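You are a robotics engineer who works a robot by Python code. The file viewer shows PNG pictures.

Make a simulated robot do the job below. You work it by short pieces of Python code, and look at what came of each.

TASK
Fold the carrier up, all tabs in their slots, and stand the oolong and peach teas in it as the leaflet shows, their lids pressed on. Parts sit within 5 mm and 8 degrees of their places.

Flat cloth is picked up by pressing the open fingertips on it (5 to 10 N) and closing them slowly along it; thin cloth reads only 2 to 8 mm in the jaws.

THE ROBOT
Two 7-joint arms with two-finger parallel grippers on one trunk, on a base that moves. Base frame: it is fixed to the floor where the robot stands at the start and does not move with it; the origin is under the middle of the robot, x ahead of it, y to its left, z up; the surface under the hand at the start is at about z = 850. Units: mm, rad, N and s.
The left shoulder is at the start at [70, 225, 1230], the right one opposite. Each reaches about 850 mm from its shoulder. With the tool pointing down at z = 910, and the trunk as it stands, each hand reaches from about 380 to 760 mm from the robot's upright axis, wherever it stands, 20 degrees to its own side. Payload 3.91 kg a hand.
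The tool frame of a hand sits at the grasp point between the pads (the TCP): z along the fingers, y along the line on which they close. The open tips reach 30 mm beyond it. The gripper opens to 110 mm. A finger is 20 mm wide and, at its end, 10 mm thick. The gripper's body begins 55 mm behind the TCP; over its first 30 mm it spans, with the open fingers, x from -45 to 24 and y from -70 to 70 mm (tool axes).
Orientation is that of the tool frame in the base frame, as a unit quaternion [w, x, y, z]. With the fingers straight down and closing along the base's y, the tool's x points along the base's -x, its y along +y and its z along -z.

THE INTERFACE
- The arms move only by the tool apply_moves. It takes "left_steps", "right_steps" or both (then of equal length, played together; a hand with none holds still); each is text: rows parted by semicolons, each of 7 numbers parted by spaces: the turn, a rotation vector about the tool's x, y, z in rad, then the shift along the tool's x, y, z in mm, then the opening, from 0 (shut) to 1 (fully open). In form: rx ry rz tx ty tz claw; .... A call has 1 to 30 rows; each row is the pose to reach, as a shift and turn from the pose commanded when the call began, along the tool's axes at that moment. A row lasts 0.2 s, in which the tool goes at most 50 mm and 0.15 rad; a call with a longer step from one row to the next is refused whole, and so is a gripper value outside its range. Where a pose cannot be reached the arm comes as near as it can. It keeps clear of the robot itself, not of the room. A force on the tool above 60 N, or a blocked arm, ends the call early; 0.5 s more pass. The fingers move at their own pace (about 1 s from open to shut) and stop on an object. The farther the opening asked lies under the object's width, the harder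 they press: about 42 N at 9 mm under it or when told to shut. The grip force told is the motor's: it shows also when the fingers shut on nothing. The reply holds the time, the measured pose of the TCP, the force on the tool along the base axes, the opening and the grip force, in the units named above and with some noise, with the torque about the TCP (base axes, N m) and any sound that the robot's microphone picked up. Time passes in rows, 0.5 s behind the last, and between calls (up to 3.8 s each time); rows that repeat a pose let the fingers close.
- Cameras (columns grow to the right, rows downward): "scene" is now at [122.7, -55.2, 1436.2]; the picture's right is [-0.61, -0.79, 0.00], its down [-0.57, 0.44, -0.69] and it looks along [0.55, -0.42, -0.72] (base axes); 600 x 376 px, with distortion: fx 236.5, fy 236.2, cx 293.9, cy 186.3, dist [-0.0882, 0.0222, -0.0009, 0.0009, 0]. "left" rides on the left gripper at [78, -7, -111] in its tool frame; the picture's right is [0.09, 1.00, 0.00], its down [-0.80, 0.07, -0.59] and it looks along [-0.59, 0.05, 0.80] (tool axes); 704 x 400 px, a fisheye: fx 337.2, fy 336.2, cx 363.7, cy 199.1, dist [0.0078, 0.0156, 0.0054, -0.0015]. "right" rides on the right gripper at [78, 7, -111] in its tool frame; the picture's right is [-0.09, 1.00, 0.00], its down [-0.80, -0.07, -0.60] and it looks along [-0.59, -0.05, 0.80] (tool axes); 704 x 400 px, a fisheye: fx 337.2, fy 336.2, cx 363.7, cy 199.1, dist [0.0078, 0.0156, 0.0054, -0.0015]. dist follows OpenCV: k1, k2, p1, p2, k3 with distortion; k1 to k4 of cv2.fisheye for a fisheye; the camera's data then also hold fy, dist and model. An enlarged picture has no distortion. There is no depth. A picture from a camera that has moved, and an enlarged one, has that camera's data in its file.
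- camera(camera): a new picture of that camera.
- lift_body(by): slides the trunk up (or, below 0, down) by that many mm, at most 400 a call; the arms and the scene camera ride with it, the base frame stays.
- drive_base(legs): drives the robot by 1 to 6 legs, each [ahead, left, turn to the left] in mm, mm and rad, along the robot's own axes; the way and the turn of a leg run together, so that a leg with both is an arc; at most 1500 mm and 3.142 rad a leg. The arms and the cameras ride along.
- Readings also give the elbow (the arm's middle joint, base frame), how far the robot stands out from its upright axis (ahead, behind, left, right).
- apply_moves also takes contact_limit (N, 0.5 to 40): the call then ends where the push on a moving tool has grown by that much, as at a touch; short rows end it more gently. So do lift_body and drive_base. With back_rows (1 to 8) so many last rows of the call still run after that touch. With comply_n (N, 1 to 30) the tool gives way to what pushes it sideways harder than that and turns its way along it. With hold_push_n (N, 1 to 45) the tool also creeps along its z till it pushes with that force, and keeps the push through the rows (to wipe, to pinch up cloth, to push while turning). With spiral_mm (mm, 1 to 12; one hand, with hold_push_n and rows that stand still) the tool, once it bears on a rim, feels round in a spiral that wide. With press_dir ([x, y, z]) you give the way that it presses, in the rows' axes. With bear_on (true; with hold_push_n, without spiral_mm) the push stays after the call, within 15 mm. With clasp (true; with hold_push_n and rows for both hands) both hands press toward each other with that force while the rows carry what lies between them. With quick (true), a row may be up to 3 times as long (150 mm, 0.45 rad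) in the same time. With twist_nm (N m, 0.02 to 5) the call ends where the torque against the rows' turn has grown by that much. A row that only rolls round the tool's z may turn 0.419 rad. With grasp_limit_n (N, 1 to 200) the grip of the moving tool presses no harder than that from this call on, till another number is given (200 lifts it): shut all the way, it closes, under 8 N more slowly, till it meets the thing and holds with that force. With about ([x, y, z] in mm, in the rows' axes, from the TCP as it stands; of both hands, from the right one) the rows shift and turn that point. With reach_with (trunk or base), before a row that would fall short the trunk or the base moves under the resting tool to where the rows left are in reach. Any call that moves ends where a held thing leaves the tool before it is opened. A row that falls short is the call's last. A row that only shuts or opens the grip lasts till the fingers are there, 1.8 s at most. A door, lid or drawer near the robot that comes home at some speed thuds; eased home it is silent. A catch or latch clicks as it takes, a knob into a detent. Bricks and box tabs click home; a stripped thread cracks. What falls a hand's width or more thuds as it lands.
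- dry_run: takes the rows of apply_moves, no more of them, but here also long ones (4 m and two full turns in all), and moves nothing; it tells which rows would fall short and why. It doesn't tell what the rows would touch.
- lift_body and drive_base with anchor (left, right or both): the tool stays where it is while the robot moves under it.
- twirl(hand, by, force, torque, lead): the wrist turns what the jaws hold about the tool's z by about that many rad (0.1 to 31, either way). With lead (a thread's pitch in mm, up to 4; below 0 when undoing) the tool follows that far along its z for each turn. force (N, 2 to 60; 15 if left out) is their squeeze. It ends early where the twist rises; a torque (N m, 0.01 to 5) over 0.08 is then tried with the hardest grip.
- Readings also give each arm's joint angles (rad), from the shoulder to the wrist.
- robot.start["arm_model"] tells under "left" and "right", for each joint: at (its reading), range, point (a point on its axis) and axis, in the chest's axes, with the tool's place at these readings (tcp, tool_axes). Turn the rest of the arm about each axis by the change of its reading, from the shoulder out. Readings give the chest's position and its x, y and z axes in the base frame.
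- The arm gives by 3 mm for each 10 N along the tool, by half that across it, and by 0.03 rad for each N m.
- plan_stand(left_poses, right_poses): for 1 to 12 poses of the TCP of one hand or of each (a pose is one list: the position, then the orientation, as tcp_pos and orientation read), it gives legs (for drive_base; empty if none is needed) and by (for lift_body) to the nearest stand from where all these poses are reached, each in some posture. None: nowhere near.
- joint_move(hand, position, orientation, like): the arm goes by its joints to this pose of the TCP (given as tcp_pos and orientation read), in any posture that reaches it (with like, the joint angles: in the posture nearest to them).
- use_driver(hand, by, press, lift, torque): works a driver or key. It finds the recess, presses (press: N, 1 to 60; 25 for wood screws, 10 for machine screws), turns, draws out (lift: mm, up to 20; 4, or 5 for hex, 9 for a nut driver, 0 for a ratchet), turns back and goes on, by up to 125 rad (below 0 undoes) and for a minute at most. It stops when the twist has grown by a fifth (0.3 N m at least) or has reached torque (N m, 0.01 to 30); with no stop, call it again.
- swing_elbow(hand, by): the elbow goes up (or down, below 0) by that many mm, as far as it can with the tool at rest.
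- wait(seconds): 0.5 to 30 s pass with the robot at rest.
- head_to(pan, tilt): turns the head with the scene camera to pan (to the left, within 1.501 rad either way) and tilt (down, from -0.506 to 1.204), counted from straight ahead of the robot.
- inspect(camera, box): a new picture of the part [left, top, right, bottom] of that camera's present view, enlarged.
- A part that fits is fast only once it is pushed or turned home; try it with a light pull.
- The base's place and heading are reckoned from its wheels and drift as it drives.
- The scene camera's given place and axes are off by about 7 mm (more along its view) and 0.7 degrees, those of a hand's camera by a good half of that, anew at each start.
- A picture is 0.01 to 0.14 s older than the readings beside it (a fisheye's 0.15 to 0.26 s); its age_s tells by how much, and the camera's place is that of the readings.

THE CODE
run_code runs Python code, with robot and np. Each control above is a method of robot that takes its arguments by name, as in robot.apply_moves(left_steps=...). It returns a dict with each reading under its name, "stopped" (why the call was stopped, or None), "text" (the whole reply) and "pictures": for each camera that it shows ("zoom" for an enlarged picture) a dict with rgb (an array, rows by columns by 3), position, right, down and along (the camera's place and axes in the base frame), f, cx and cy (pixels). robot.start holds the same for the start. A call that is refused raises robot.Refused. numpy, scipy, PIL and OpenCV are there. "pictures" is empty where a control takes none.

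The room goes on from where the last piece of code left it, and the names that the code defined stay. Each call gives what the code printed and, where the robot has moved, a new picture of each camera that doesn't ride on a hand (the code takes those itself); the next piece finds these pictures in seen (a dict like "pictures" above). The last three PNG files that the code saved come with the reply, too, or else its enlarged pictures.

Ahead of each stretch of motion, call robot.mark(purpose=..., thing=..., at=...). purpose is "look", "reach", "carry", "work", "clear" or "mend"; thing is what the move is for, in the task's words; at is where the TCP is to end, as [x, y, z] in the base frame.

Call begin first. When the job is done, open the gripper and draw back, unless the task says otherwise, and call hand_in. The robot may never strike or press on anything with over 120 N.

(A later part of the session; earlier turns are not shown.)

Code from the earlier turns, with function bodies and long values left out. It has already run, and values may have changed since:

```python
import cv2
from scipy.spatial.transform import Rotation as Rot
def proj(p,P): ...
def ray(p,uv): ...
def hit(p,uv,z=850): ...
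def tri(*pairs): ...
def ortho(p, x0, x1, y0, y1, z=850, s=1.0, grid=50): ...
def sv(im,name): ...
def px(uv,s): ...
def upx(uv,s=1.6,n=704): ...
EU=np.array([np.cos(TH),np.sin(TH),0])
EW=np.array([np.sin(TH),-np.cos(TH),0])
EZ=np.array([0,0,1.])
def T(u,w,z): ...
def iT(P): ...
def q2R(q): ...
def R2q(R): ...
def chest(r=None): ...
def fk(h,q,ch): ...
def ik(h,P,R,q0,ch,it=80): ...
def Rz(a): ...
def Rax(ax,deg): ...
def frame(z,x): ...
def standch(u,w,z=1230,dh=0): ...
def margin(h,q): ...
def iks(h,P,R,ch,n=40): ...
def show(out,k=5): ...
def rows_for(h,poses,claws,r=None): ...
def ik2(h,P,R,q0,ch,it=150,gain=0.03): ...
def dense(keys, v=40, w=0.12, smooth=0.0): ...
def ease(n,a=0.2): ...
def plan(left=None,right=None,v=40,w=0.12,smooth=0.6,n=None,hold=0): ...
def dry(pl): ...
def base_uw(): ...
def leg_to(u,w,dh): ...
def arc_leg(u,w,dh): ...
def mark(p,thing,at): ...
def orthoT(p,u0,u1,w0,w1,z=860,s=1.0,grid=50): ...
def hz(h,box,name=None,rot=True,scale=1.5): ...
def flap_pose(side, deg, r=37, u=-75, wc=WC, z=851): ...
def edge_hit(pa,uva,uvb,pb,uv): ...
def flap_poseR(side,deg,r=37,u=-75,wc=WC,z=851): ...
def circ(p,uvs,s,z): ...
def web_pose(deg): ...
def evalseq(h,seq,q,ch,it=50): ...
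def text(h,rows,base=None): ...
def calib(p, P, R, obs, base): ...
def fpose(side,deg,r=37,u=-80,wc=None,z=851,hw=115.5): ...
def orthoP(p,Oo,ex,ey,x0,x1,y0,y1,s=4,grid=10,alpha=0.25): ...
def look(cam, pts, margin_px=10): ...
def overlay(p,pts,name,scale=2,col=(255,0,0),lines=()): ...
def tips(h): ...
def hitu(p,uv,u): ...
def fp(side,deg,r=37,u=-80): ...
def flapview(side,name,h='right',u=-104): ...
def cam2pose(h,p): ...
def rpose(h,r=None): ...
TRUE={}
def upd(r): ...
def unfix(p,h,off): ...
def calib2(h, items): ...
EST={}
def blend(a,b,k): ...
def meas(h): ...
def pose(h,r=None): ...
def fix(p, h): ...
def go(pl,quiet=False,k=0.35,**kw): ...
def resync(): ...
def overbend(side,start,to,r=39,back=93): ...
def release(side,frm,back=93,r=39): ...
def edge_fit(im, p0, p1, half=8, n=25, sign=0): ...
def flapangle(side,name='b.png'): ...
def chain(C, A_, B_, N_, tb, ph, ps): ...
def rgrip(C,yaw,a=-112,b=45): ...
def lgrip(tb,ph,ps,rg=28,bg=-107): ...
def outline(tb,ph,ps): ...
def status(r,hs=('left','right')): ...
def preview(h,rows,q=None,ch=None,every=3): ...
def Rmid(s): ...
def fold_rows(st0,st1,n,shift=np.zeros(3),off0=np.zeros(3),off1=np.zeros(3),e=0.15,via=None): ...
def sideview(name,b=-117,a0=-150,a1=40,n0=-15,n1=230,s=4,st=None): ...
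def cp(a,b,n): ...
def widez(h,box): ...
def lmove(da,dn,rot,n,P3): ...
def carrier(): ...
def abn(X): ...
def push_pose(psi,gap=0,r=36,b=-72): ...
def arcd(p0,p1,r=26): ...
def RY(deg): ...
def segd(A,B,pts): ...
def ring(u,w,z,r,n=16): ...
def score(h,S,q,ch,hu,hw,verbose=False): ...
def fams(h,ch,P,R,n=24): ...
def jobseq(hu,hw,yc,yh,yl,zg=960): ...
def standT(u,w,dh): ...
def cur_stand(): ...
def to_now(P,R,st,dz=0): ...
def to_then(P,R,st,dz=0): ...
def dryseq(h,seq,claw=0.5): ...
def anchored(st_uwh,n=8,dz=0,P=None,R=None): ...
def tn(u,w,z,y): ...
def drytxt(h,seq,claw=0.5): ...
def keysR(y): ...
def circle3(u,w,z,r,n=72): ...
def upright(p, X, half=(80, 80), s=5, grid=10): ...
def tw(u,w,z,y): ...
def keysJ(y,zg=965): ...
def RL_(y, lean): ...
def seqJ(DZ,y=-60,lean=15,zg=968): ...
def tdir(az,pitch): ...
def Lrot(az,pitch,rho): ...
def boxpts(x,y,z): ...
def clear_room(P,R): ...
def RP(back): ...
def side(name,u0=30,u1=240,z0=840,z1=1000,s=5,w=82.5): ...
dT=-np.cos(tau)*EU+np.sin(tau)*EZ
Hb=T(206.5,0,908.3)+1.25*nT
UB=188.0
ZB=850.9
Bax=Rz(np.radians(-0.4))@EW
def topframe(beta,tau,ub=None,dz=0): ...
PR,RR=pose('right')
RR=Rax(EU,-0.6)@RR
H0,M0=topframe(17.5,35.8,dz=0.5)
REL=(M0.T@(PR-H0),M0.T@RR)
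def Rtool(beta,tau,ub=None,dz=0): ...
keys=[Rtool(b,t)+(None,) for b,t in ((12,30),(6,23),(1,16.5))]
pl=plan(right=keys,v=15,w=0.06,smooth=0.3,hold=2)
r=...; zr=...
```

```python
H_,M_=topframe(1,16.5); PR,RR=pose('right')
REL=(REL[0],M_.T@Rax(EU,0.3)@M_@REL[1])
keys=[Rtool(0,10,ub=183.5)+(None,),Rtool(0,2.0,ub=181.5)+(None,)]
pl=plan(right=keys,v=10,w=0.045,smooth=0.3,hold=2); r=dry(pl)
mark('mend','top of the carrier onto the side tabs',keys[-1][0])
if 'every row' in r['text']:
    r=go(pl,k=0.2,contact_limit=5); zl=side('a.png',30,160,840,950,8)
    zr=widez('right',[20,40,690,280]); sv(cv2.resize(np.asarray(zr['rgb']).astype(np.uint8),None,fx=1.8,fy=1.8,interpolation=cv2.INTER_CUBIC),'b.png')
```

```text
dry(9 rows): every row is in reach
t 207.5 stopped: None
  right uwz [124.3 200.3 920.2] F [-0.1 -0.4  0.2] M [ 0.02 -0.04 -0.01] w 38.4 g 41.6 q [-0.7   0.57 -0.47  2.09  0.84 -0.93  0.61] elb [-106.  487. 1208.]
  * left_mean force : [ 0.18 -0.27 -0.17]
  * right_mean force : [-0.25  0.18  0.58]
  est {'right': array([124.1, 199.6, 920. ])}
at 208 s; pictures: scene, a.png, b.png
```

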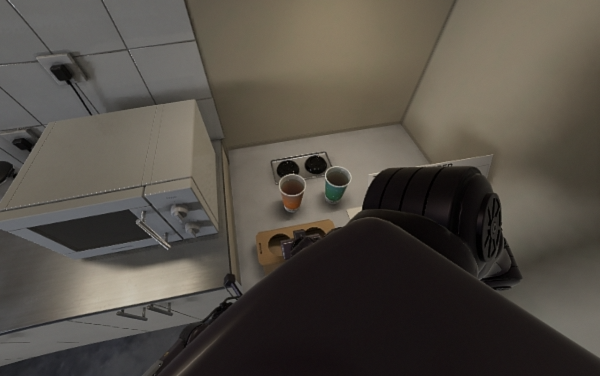

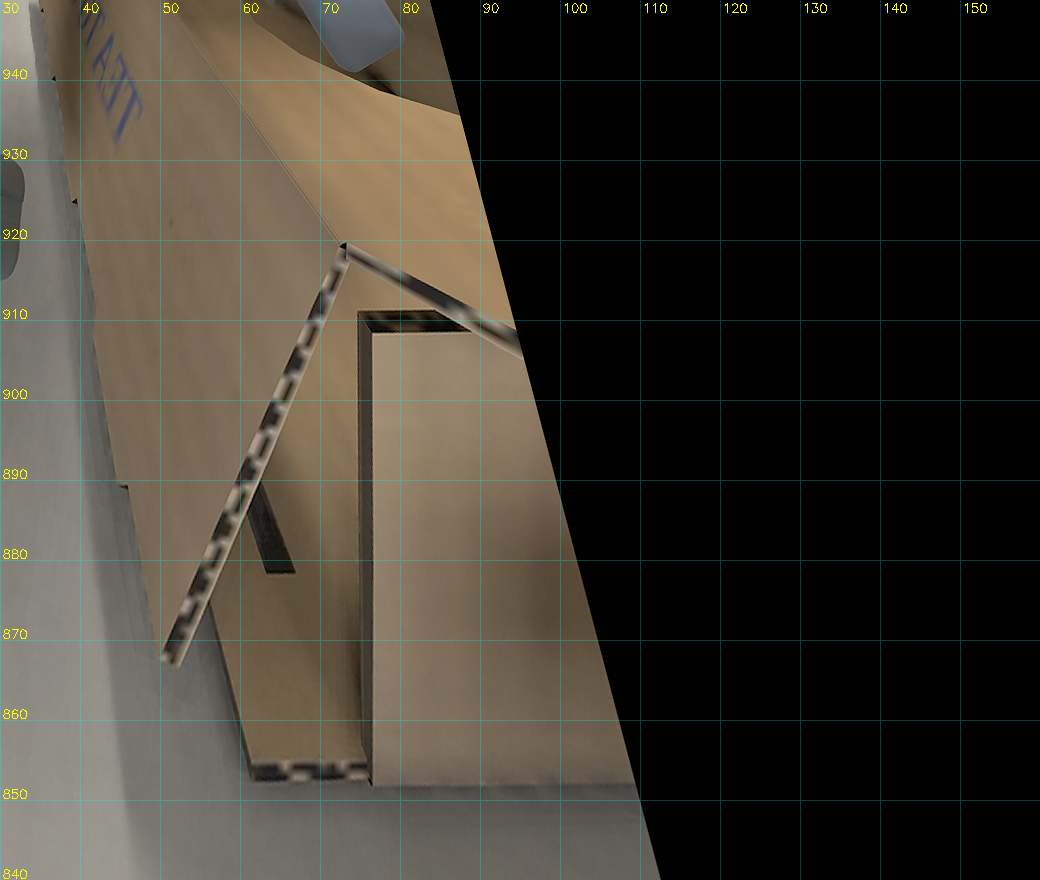

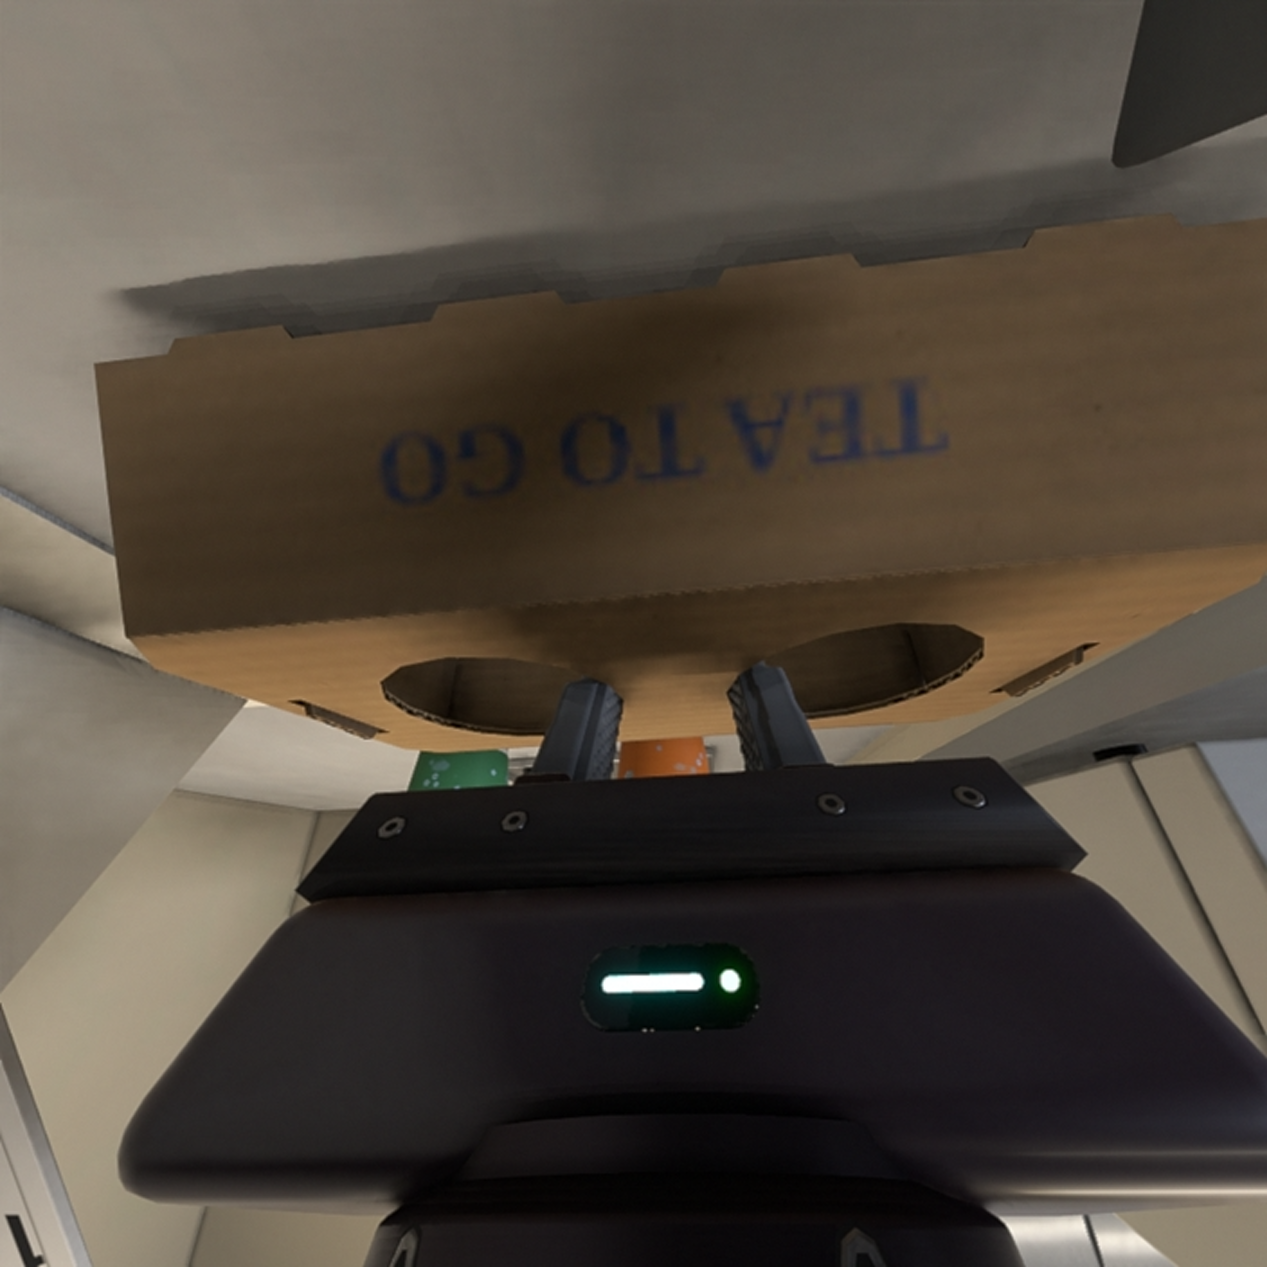

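```python
print(iT(TRUE['left'][0]),iT(EST['left'][0]),np.degrees(Rot.from_matrix(TRUE['left'][1]@EST['left'][1].T).as_rotvec()))
PL,RL=pose('left'); PR,RR=pose('right')
tipto=lambda u,w,z: T(u,w,z)-30*RL[:,2]
pl=plan(left=[(tipto(44,134,882),RL,None),(tipto(59.5,134,879),RL,None)],right=[(PR-1.0*EZ,RR,None)],v=7,smooth=0.3,hold=2); r=dry(pl)
mark('mend','front wall of the carrier',tipto(59.5,134,879))
def front(name,box=[120,0,600,150]):
    zr=widez('right',box); sv(cv2.resize(np.asarray(zr['rgb']).astype(np.uint8),None,fx=1.8,fy=1.8,interpolation=cv2.INTER_CUBIC)[::-1,::-1].copy(),name); return zr
if 'every row' in r['text']:
    r=go(pl,k=0.0); zl=side('a.png',40,120,840,930,11); zr=front('b.png')
```

```text
[ 11.66 114.27 899.93] [ 12.19 114.79 900.76] [-0.02  0.09 -0.09]
dry(8 rows): every row is in reach
t 209.2 stopped: None
  left uwz [ 44.8 116.6 896.8] F [-2.1  0.8  0. ] M [-0.04 -0.04 -0.04] w 0.0 g 6.3 q [ 0.61  0.3  -1.7   1.49 -0.29 -0.2  -1.26] elb [-252. -241. 1177.]
  right uwz [125.1 199.2 920.1] F [1.8 0.8 1.6] M [ 0.13  0.11 -0.09] w 38.4 g 42.1 q [-0.69  0.56 -0.48  2.08  0.86 -0.92  0.61] elb [-106.  487. 1212.]
  * left_mean force : [-1.65  0.12  0.19]
  * right_mean force : [ 2.09 -0.17  1.29]
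  est {'left': array([ 46.4, 115.2, 898.3]), 'right': array([124.1, 199.6, 919. ])}
at 209 s; pictures: scene, a.png, b.png
```

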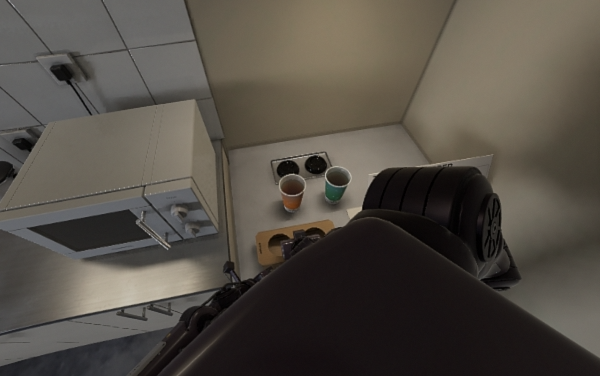

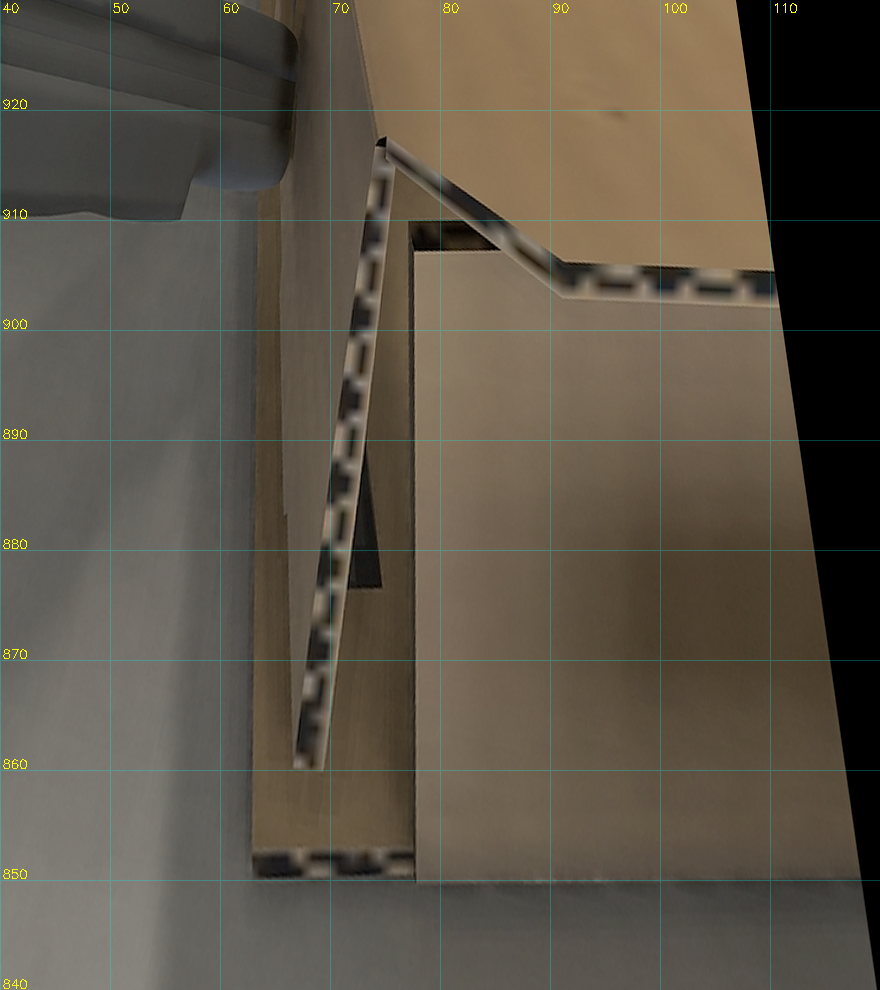

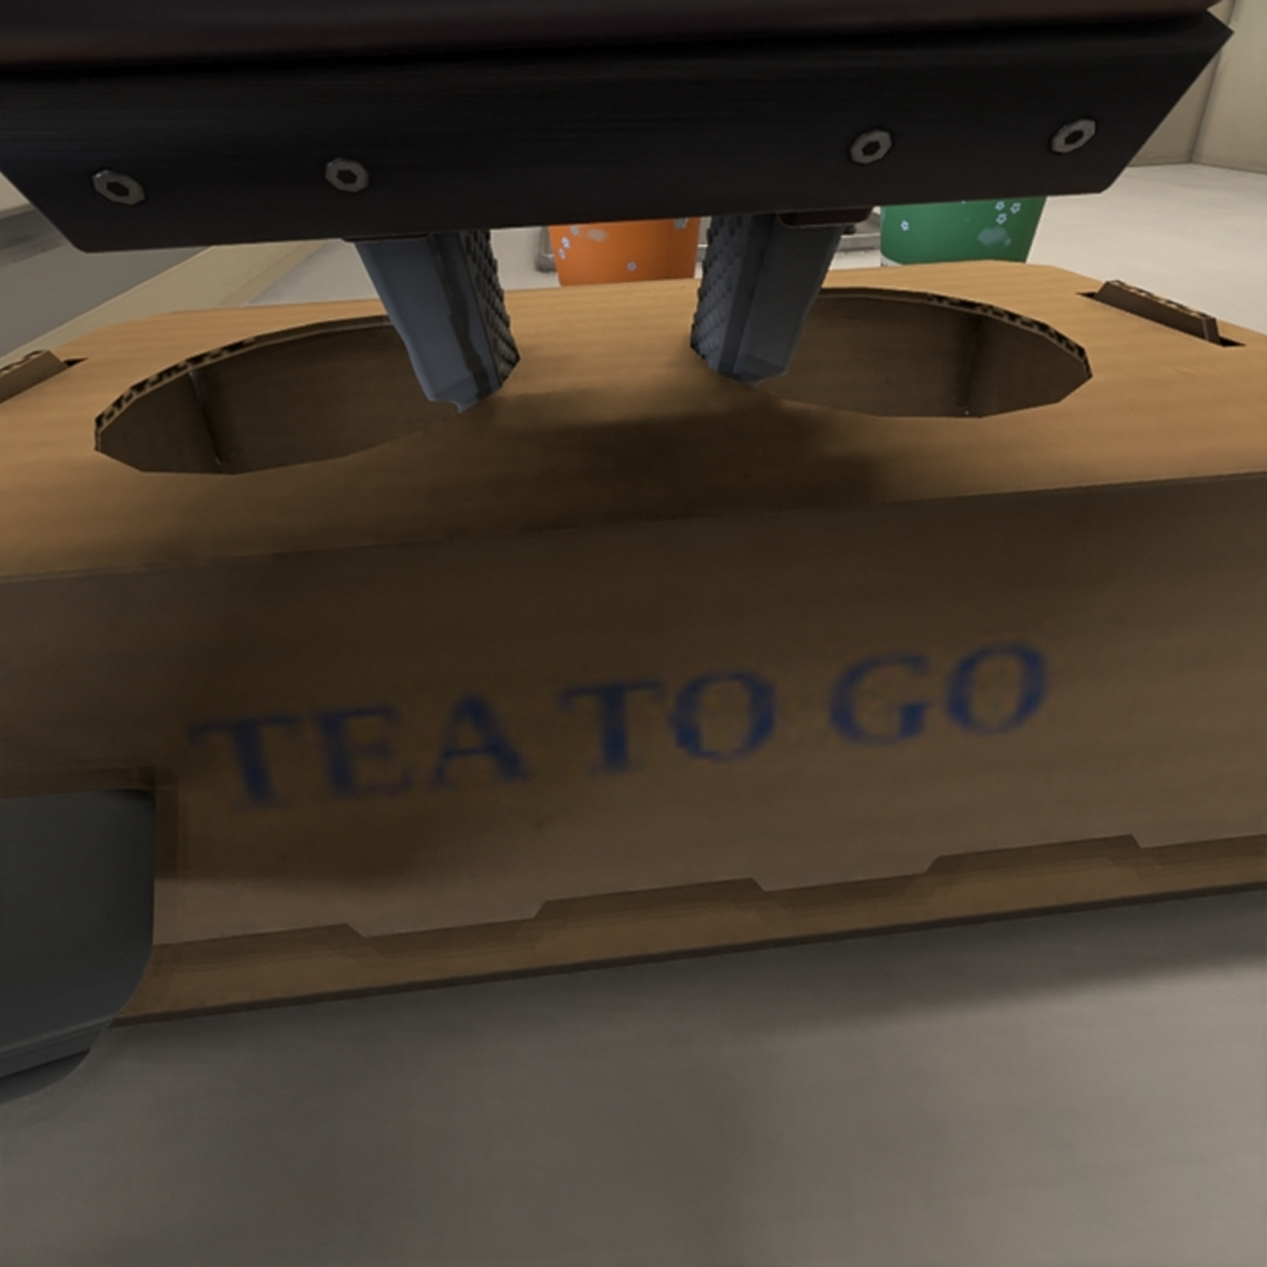

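```python
PL,RL=pose('left'); PR,RR=pose('right')
def tilt_top(P,R,deg,dz=0,du=0):
    H=T(182,199.5,910.9); M=Rax(Bax,-deg); return H+M@(P-H)+dz*EZ+du*EU,M@R
Pn,Rn=tilt_top(PR,RR,-1.2)
pl=plan(left=[(PL+4.7*EU-2.3*EZ,RL,None)],right=[(Pn,Rn,None)],n=4,hold=2)
mark('mend','front tabs of the carrier into their slots',PL+4.7*EU-2.3*EZ)
r=go(pl,k=0.0); zl=side('a.png',50,110,840,925,12); zr=front('b.png',[200,0,520,100])
```

```text
t 210.5 stopped: None
  left uwz [ 49.3 115.1 895. ] F [-3.   0.1 -0.5] M [ 0.03  0.01 -0.05] w 0.0 g 6.2 q [ 0.61  0.28 -1.69  1.47 -0.29 -0.19 -1.26] elb [-251. -240. 1182.]
  right uwz [124.1 200.5 917.6] F [1.5 1.6 3.8] M [-0.22  0.14 -0.22] w 38.4 g 41.8 q [-0.69  0.56 -0.49  2.07  0.89 -0.9   0.6 ] elb [-110.  485. 1208.]
  * left_mean force : [-2.66 -0.65 -0.14]
  * right_mean force : [2.74 1.04 2.4 ]
  est {'left': array([ 51.1, 115.2, 896. ]), 'right': array([123.9, 199.6, 917.8])}
at 211 s; pictures: scene, a.png, b.png
```

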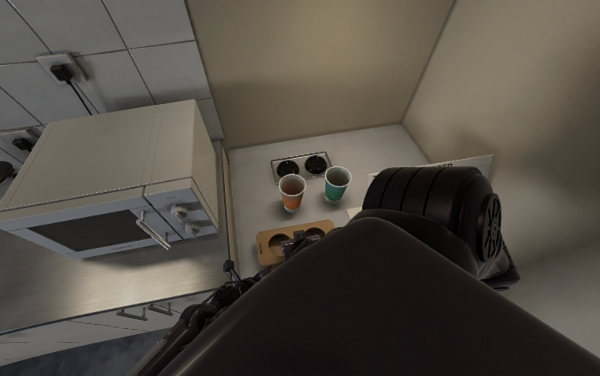

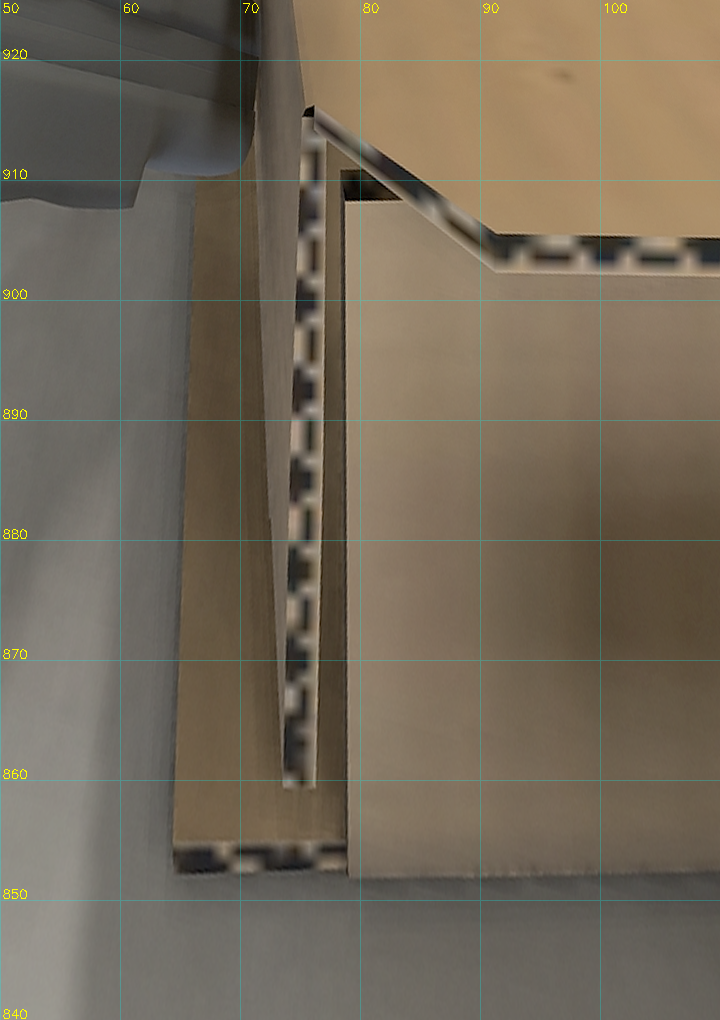

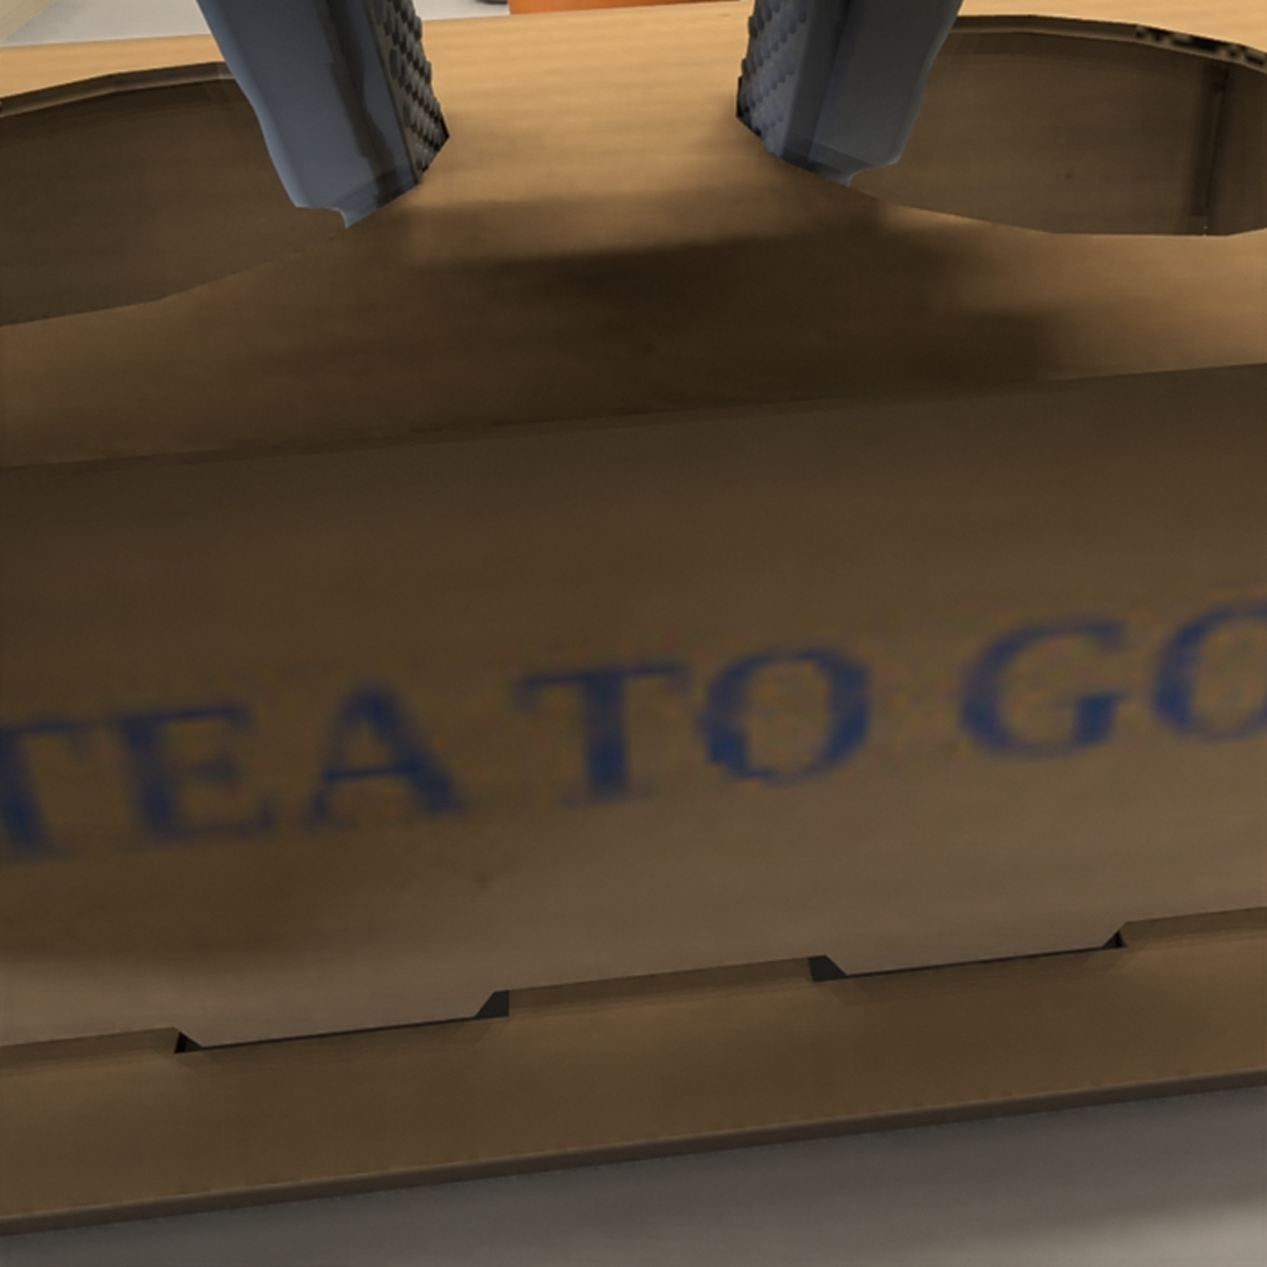

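```python
PL,RL=pose('left'); PR,RR=pose('right')
Pn,Rn=tilt_top(PR,RR,-1.7,dz=-0.6); Rn=Rax(EU,-0.2)@Rn
P1=PL+0.7*EU-0.5*EZ; P2=PL+0.7*EU-3.8*EZ
rowsR=plan(right=[(Pn,Rn,None)],n=4)['right']
pl={'left':[(P1,RL,0),(P1*0.7+P2*0.3,RL,0),(P1*0.25+P2*0.75,RL,0),(P2,RL,0),(P2,RL,0),(P2,RL,0)],'right':rowsR+[rowsR[-1]]*2}
r=go(pl,k=0.0); zl=side('a.png',50,110,840,925,12); zr=front('b.png',[200,0,520,100])
```

```text
t 211.8 stopped: None
  left uwz [ 50.7 114.8 891.2] F [-3.3 -2.4  0.2] M [ 0.04 -0.09 -0.05] w 0.0 g 6.6 q [ 0.61  0.27 -1.69  1.45 -0.29 -0.18 -1.26] elb [-250. -235. 1177.]
  right uwz [124.7 199.9 917.1] F [3.1 2.8 5. ] M [ 0.37  0.08 -0.01] w 38.4 g 42.4 q [-0.68  0.55 -0.52  2.05  0.94 -0.85  0.57] elb [-110.  482. 1206.]
  * left_mean force : [-3.23 -1.   -0.59]
  * right_mean force : [2.39 0.8  4.59]
  * heard : click, click, click, click
  est {'left': array([ 51.8, 115.2, 892.2]), 'right': array([123.7, 199.6, 915.5])}
at 212 s; pictures: scene, a.png, b.png
```

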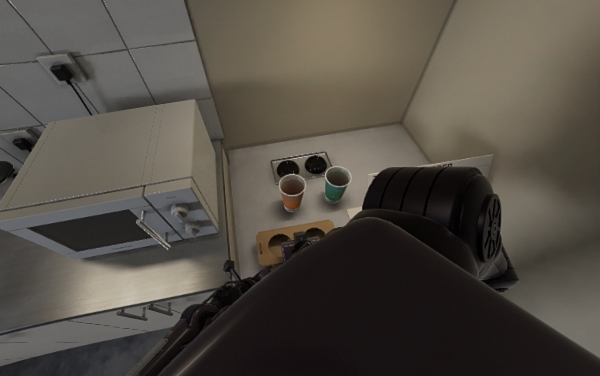

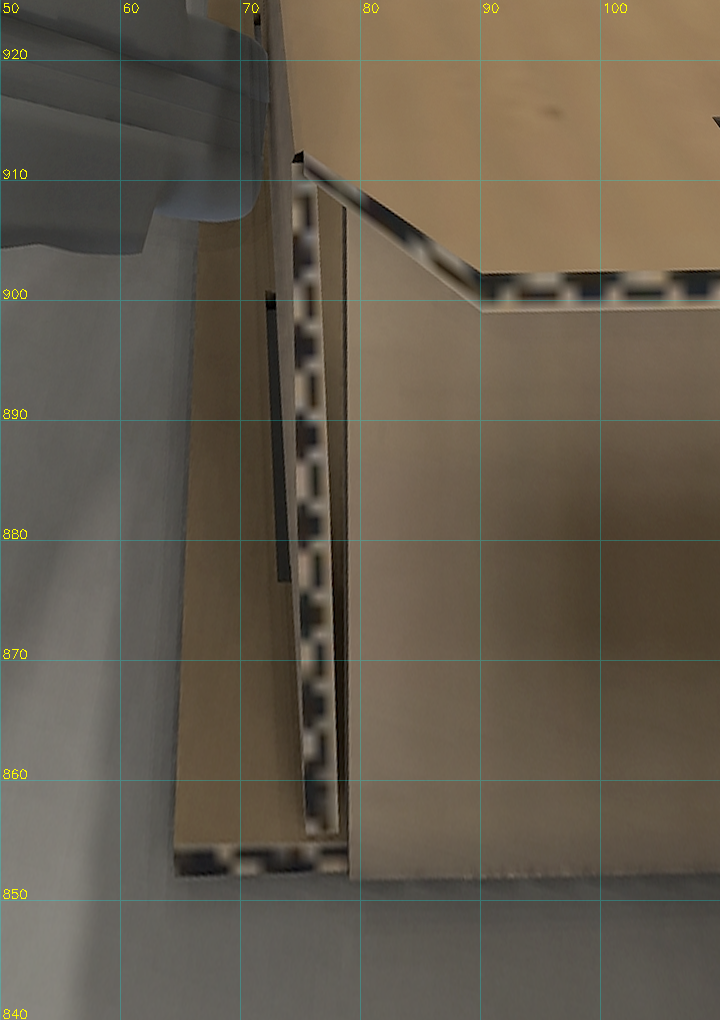

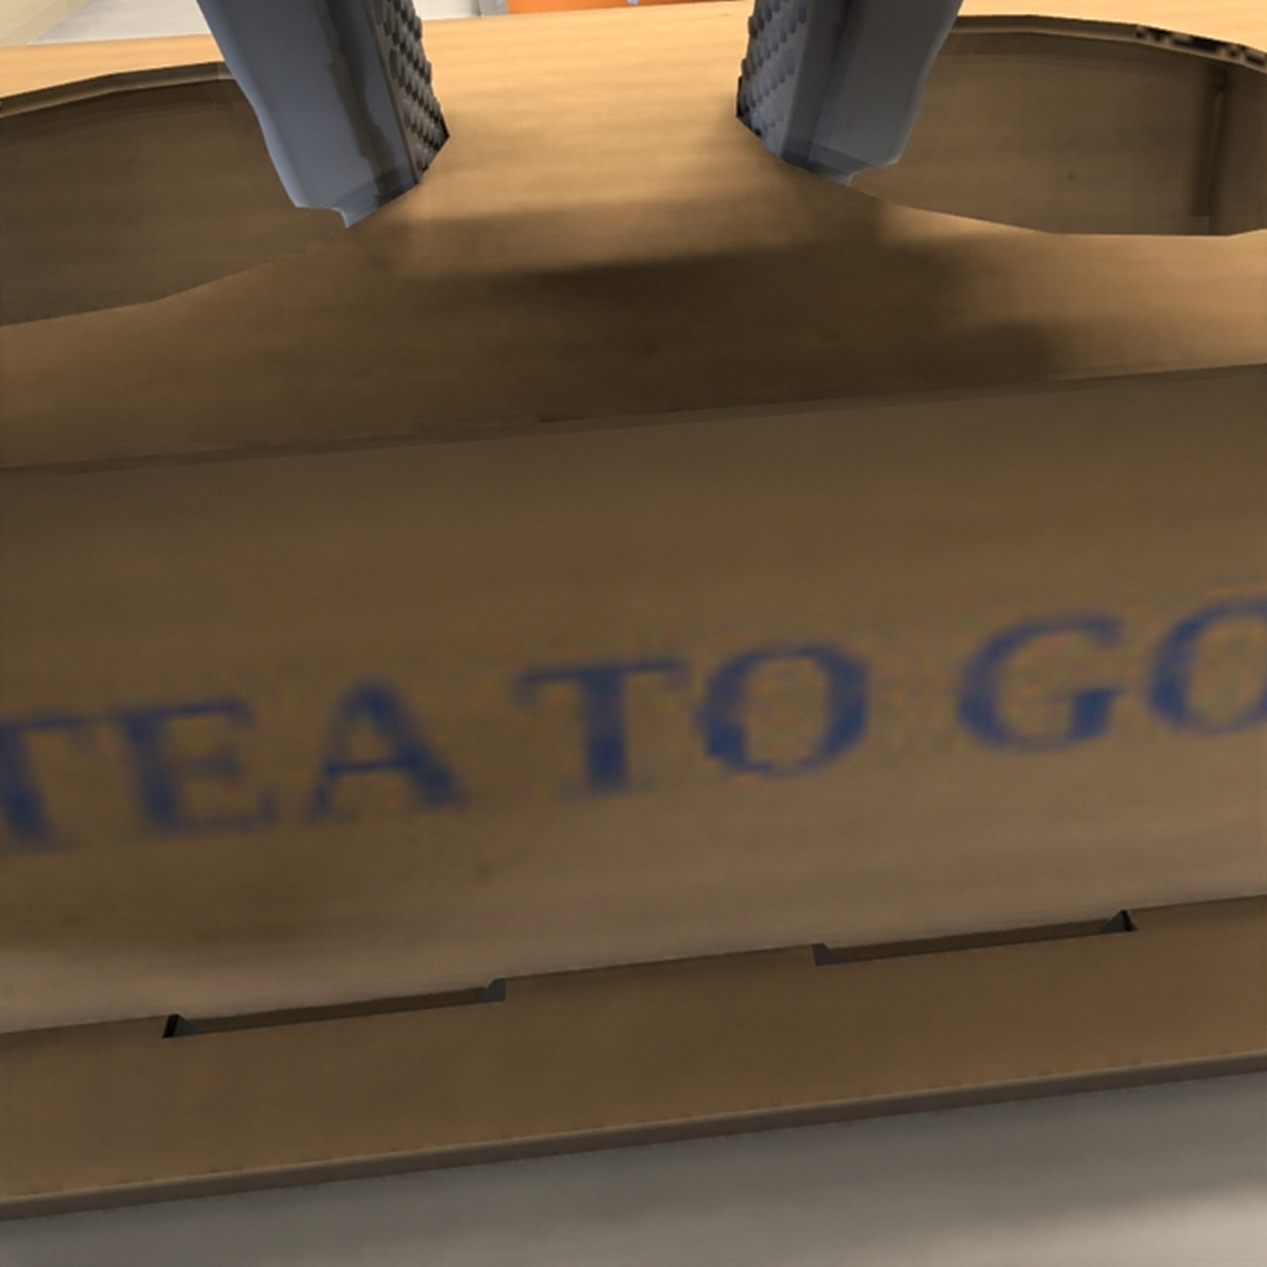

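```python
PL,RL=pose('left'); PR,RR=pose('right')
Pn,Rn=tilt_top(PR,RR,-0.9,dz=-1.6)
mark('mend','tabs of the carrier pressed home',Pn)
r=go(plan(left=[(PL-1.2*EZ-0.2*EU,RL,None)],right=[(Pn,Rn,None)],n=3,hold=2),k=0.0); zl=side('a.png',50,110,840,925,12); zr=front('b.png',[200,0,520,100])
```

```text
t 212.9 stopped: None
  left uwz [ 50.2 115.7 890.4] F [-0.8 -0.4  0. ] M [0.04 0.   0.01] w 0.0 g 6.6 q [ 0.61  0.27 -1.7   1.45 -0.28 -0.18 -1.27] elb [-254. -238. 1174.]
  right uwz [124.6 199.9 916.7] F [ 1.5  0.7 12.3] M [-0.81 -0.17 -0.24] w 38.1 g 41.5 q [-0.68  0.55 -0.52  2.05  0.94 -0.84  0.57] elb [-110.  482. 1206.]
  * left_mean force : [-2.41 -0.89  0.73]
  * right_mean force : [2.44 1.47 9.47]
  est {'left': array([ 51.6, 115.2, 891. ]), 'right': array([123.7, 199.6, 913. ])}
at 213 s; pictures: scene, a.png, b.png
```

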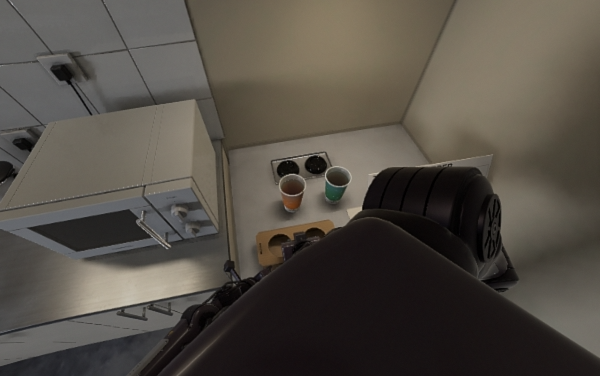

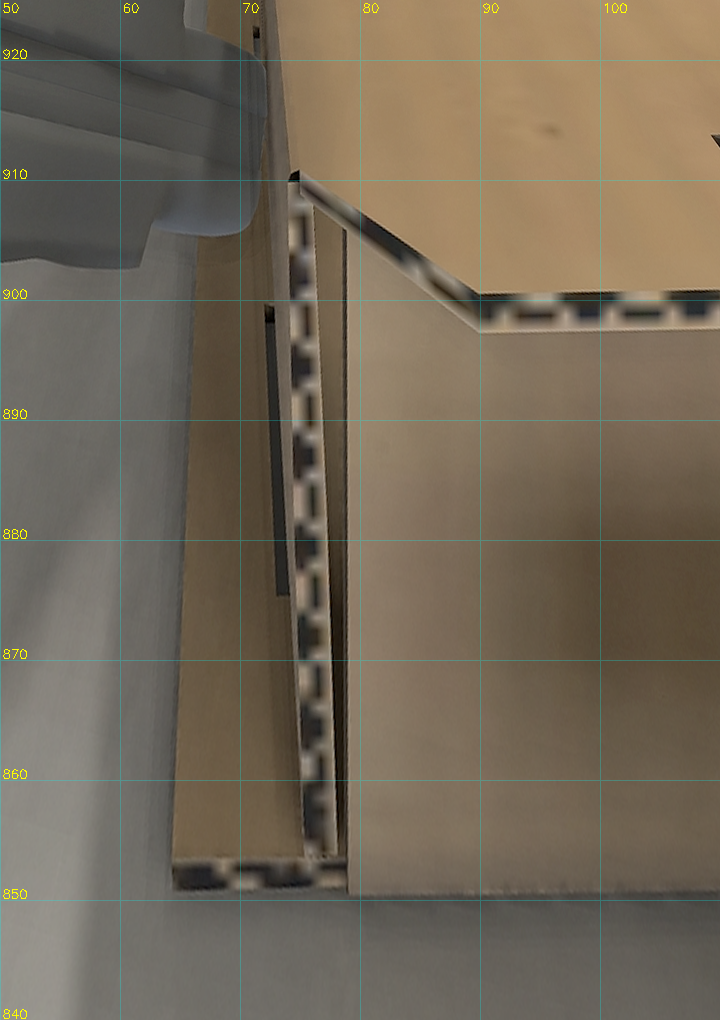

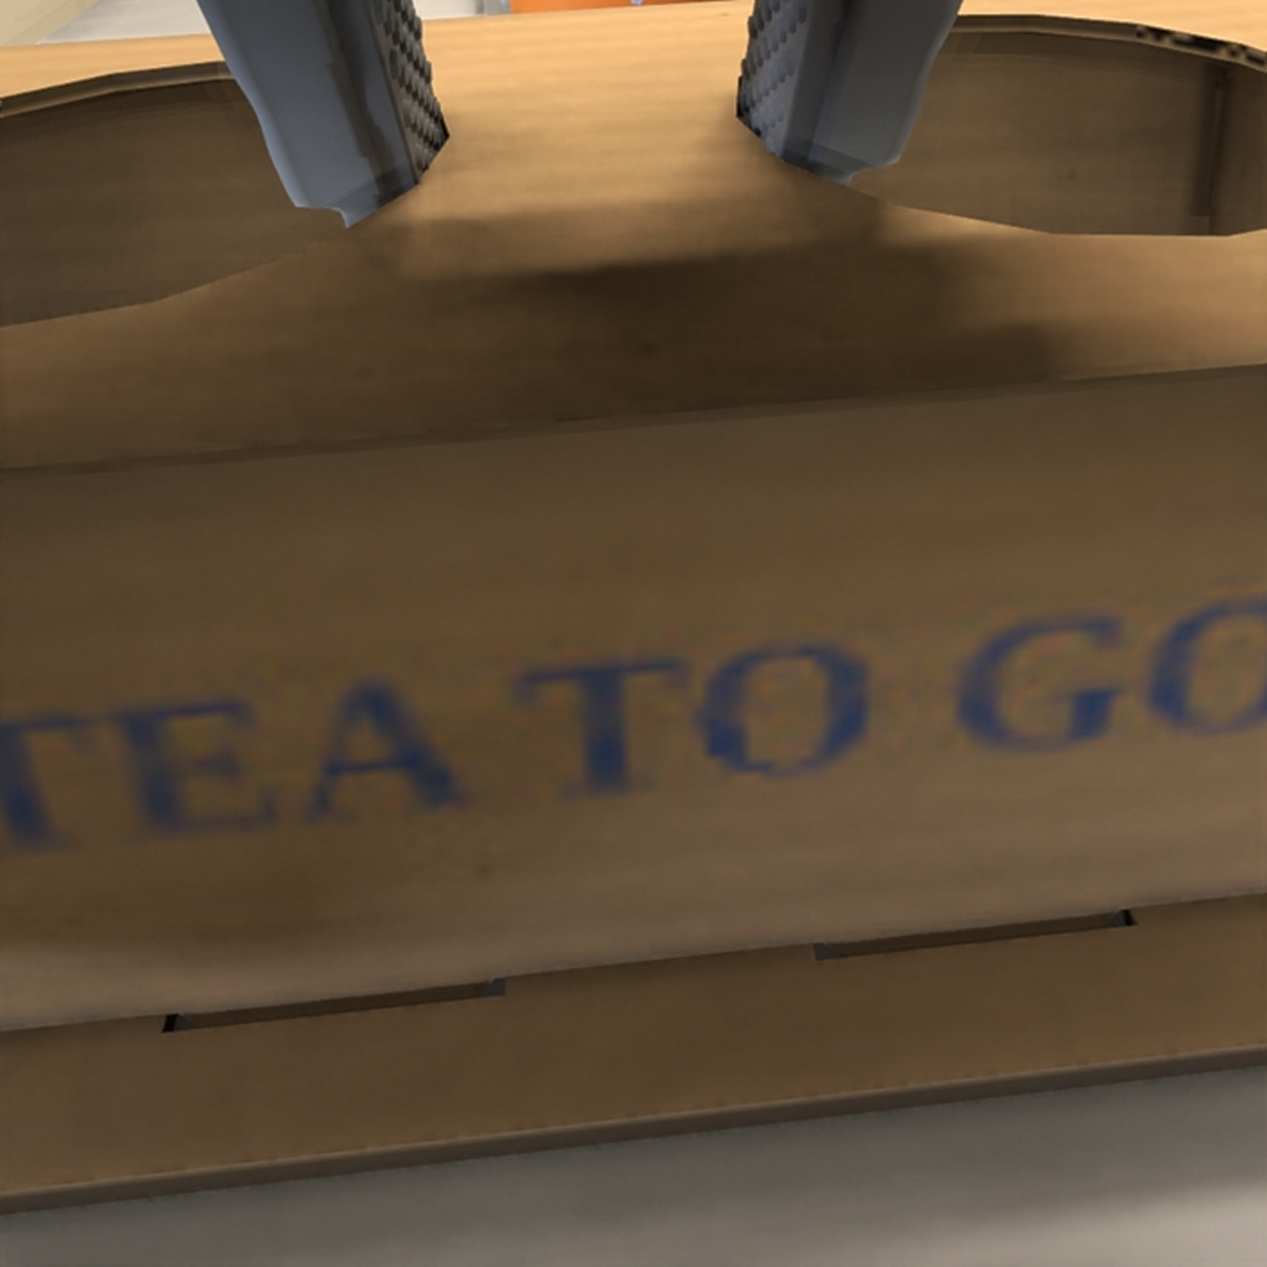

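```python
PL,RL=pose('left'); PR,RR=pose('right')
Pn,Rn=tilt_top(PR,RR,0.6,dz=2.6)
mark('clear','folded carrier',Pn)
pl=plan(left=[(PL-8*EU+1*EZ,RL,None)],right=[(Pn,Rn,None)],n=3)
pl['left']+=[pl['left'][-1]]*2; pl['right']+=[(Pn,Rn,0.44)]*2
r=go(pl,k=0.3); zl=side('a.png',50,110,840,925,12); zr=front('b.png',[200,0,520,100])
```

```text
t 214.4 stopped: None
  left uwz [ 43.1 115.8 891.7] F [-0.2  0.1  0.7] M [-0.01 -0.03  0.02] w 0.0 g 6.3 q [ 0.6   0.29 -1.7   1.48 -0.27 -0.19 -1.27] elb [-254. -239. 1175.]
  right uwz [124.9 200.4 917. ] F [0.1 0.6 0.7] M [ 0.01 -0.   -0.01] w 48.2 g 0.0 q [-0.68  0.55 -0.52  2.05  0.94 -0.85  0.56] elb [-110.  482. 1206.]
  * left_mean force : [-0.04  0.23 -0.32]
  * right_mean force : [ 0.45  0.27 -0.02]
  est {'left': array([ 43.4, 115.3, 891.9]), 'right': array([124. , 199.7, 916.4])}
at 214 s; pictures: scene, a.png, b.png
```

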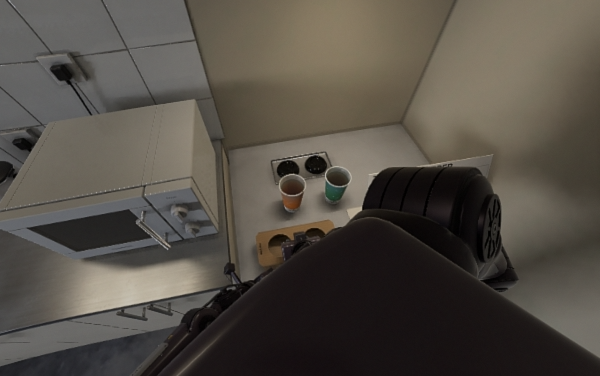

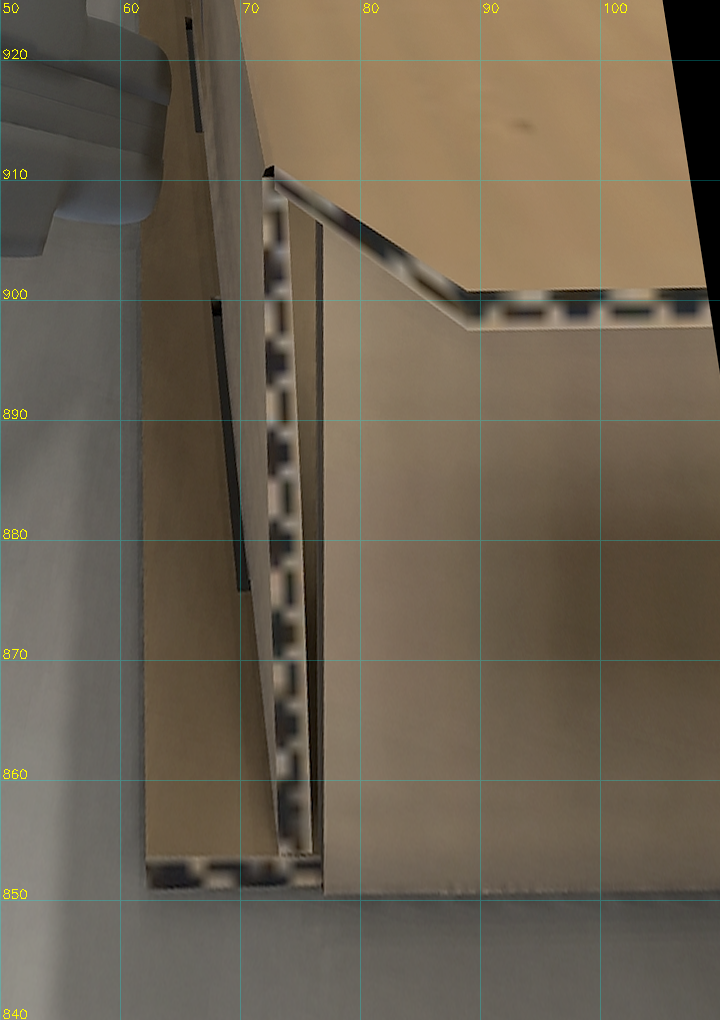

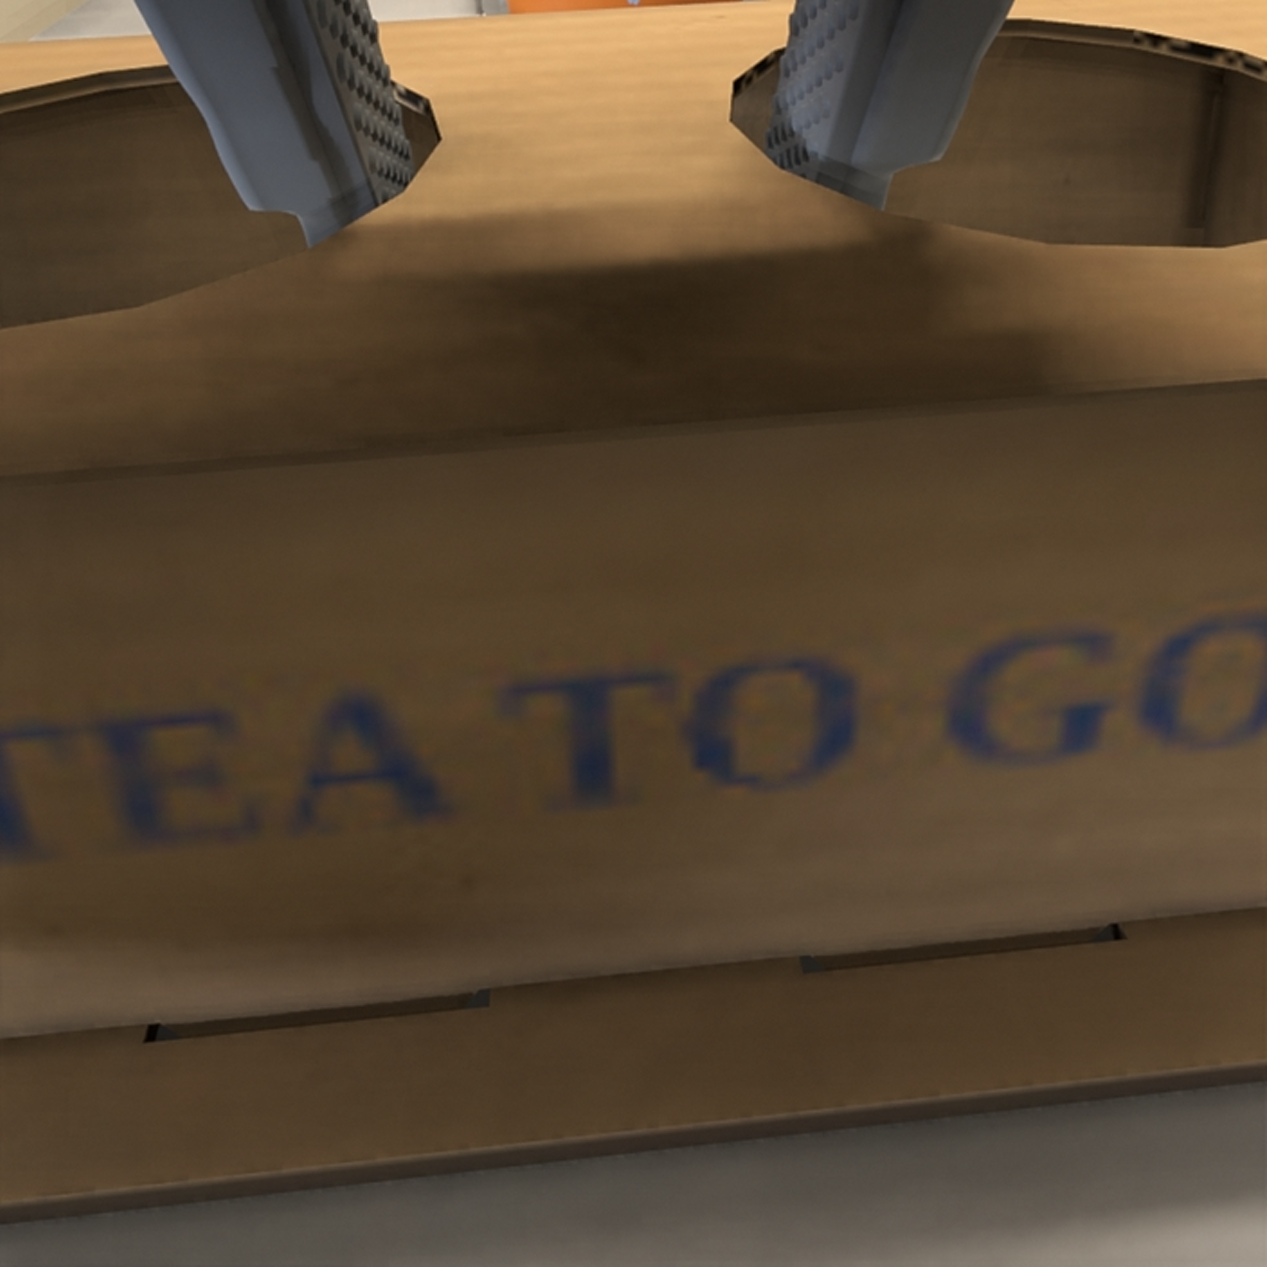

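```python
mark('look','folded carrier',pose('right')[0])
r=upd(robot.wait(seconds=12)); status(r)
zl=side('a.png',50,110,840,925,12)
zr=widez('right',[20,60,690,260]); sv(orthoT(zr,55,200,60,340,z=911.3,s=4.5,grid=10),'b.png')
```

```text
t 226.4 stopped: None
  left uwz [ 43.3 115.9 891.6] F [0.4 0.7 0.6] M [-0.02 -0.04  0.  ] w 0.0 g 6.5 q [ 0.6   0.29 -1.7   1.48 -0.27 -0.19 -1.27] elb [-254. -239. 1175.]
  right uwz [124.5 199.2 916. ] F [-0.4 -0.   0.5] M [-0.01 -0.01  0.  ] w 48.2 g 0.1 q [-0.68  0.55 -0.52  2.05  0.94 -0.85  0.56] elb [-110.  482. 1206.]
  * left_mean force : [ 0.01 -0.03  0.01]
  * right_mean force : [ 0.05 -0.01  0.04]
at 226 s; pictures: scene, a.png, b.png
```

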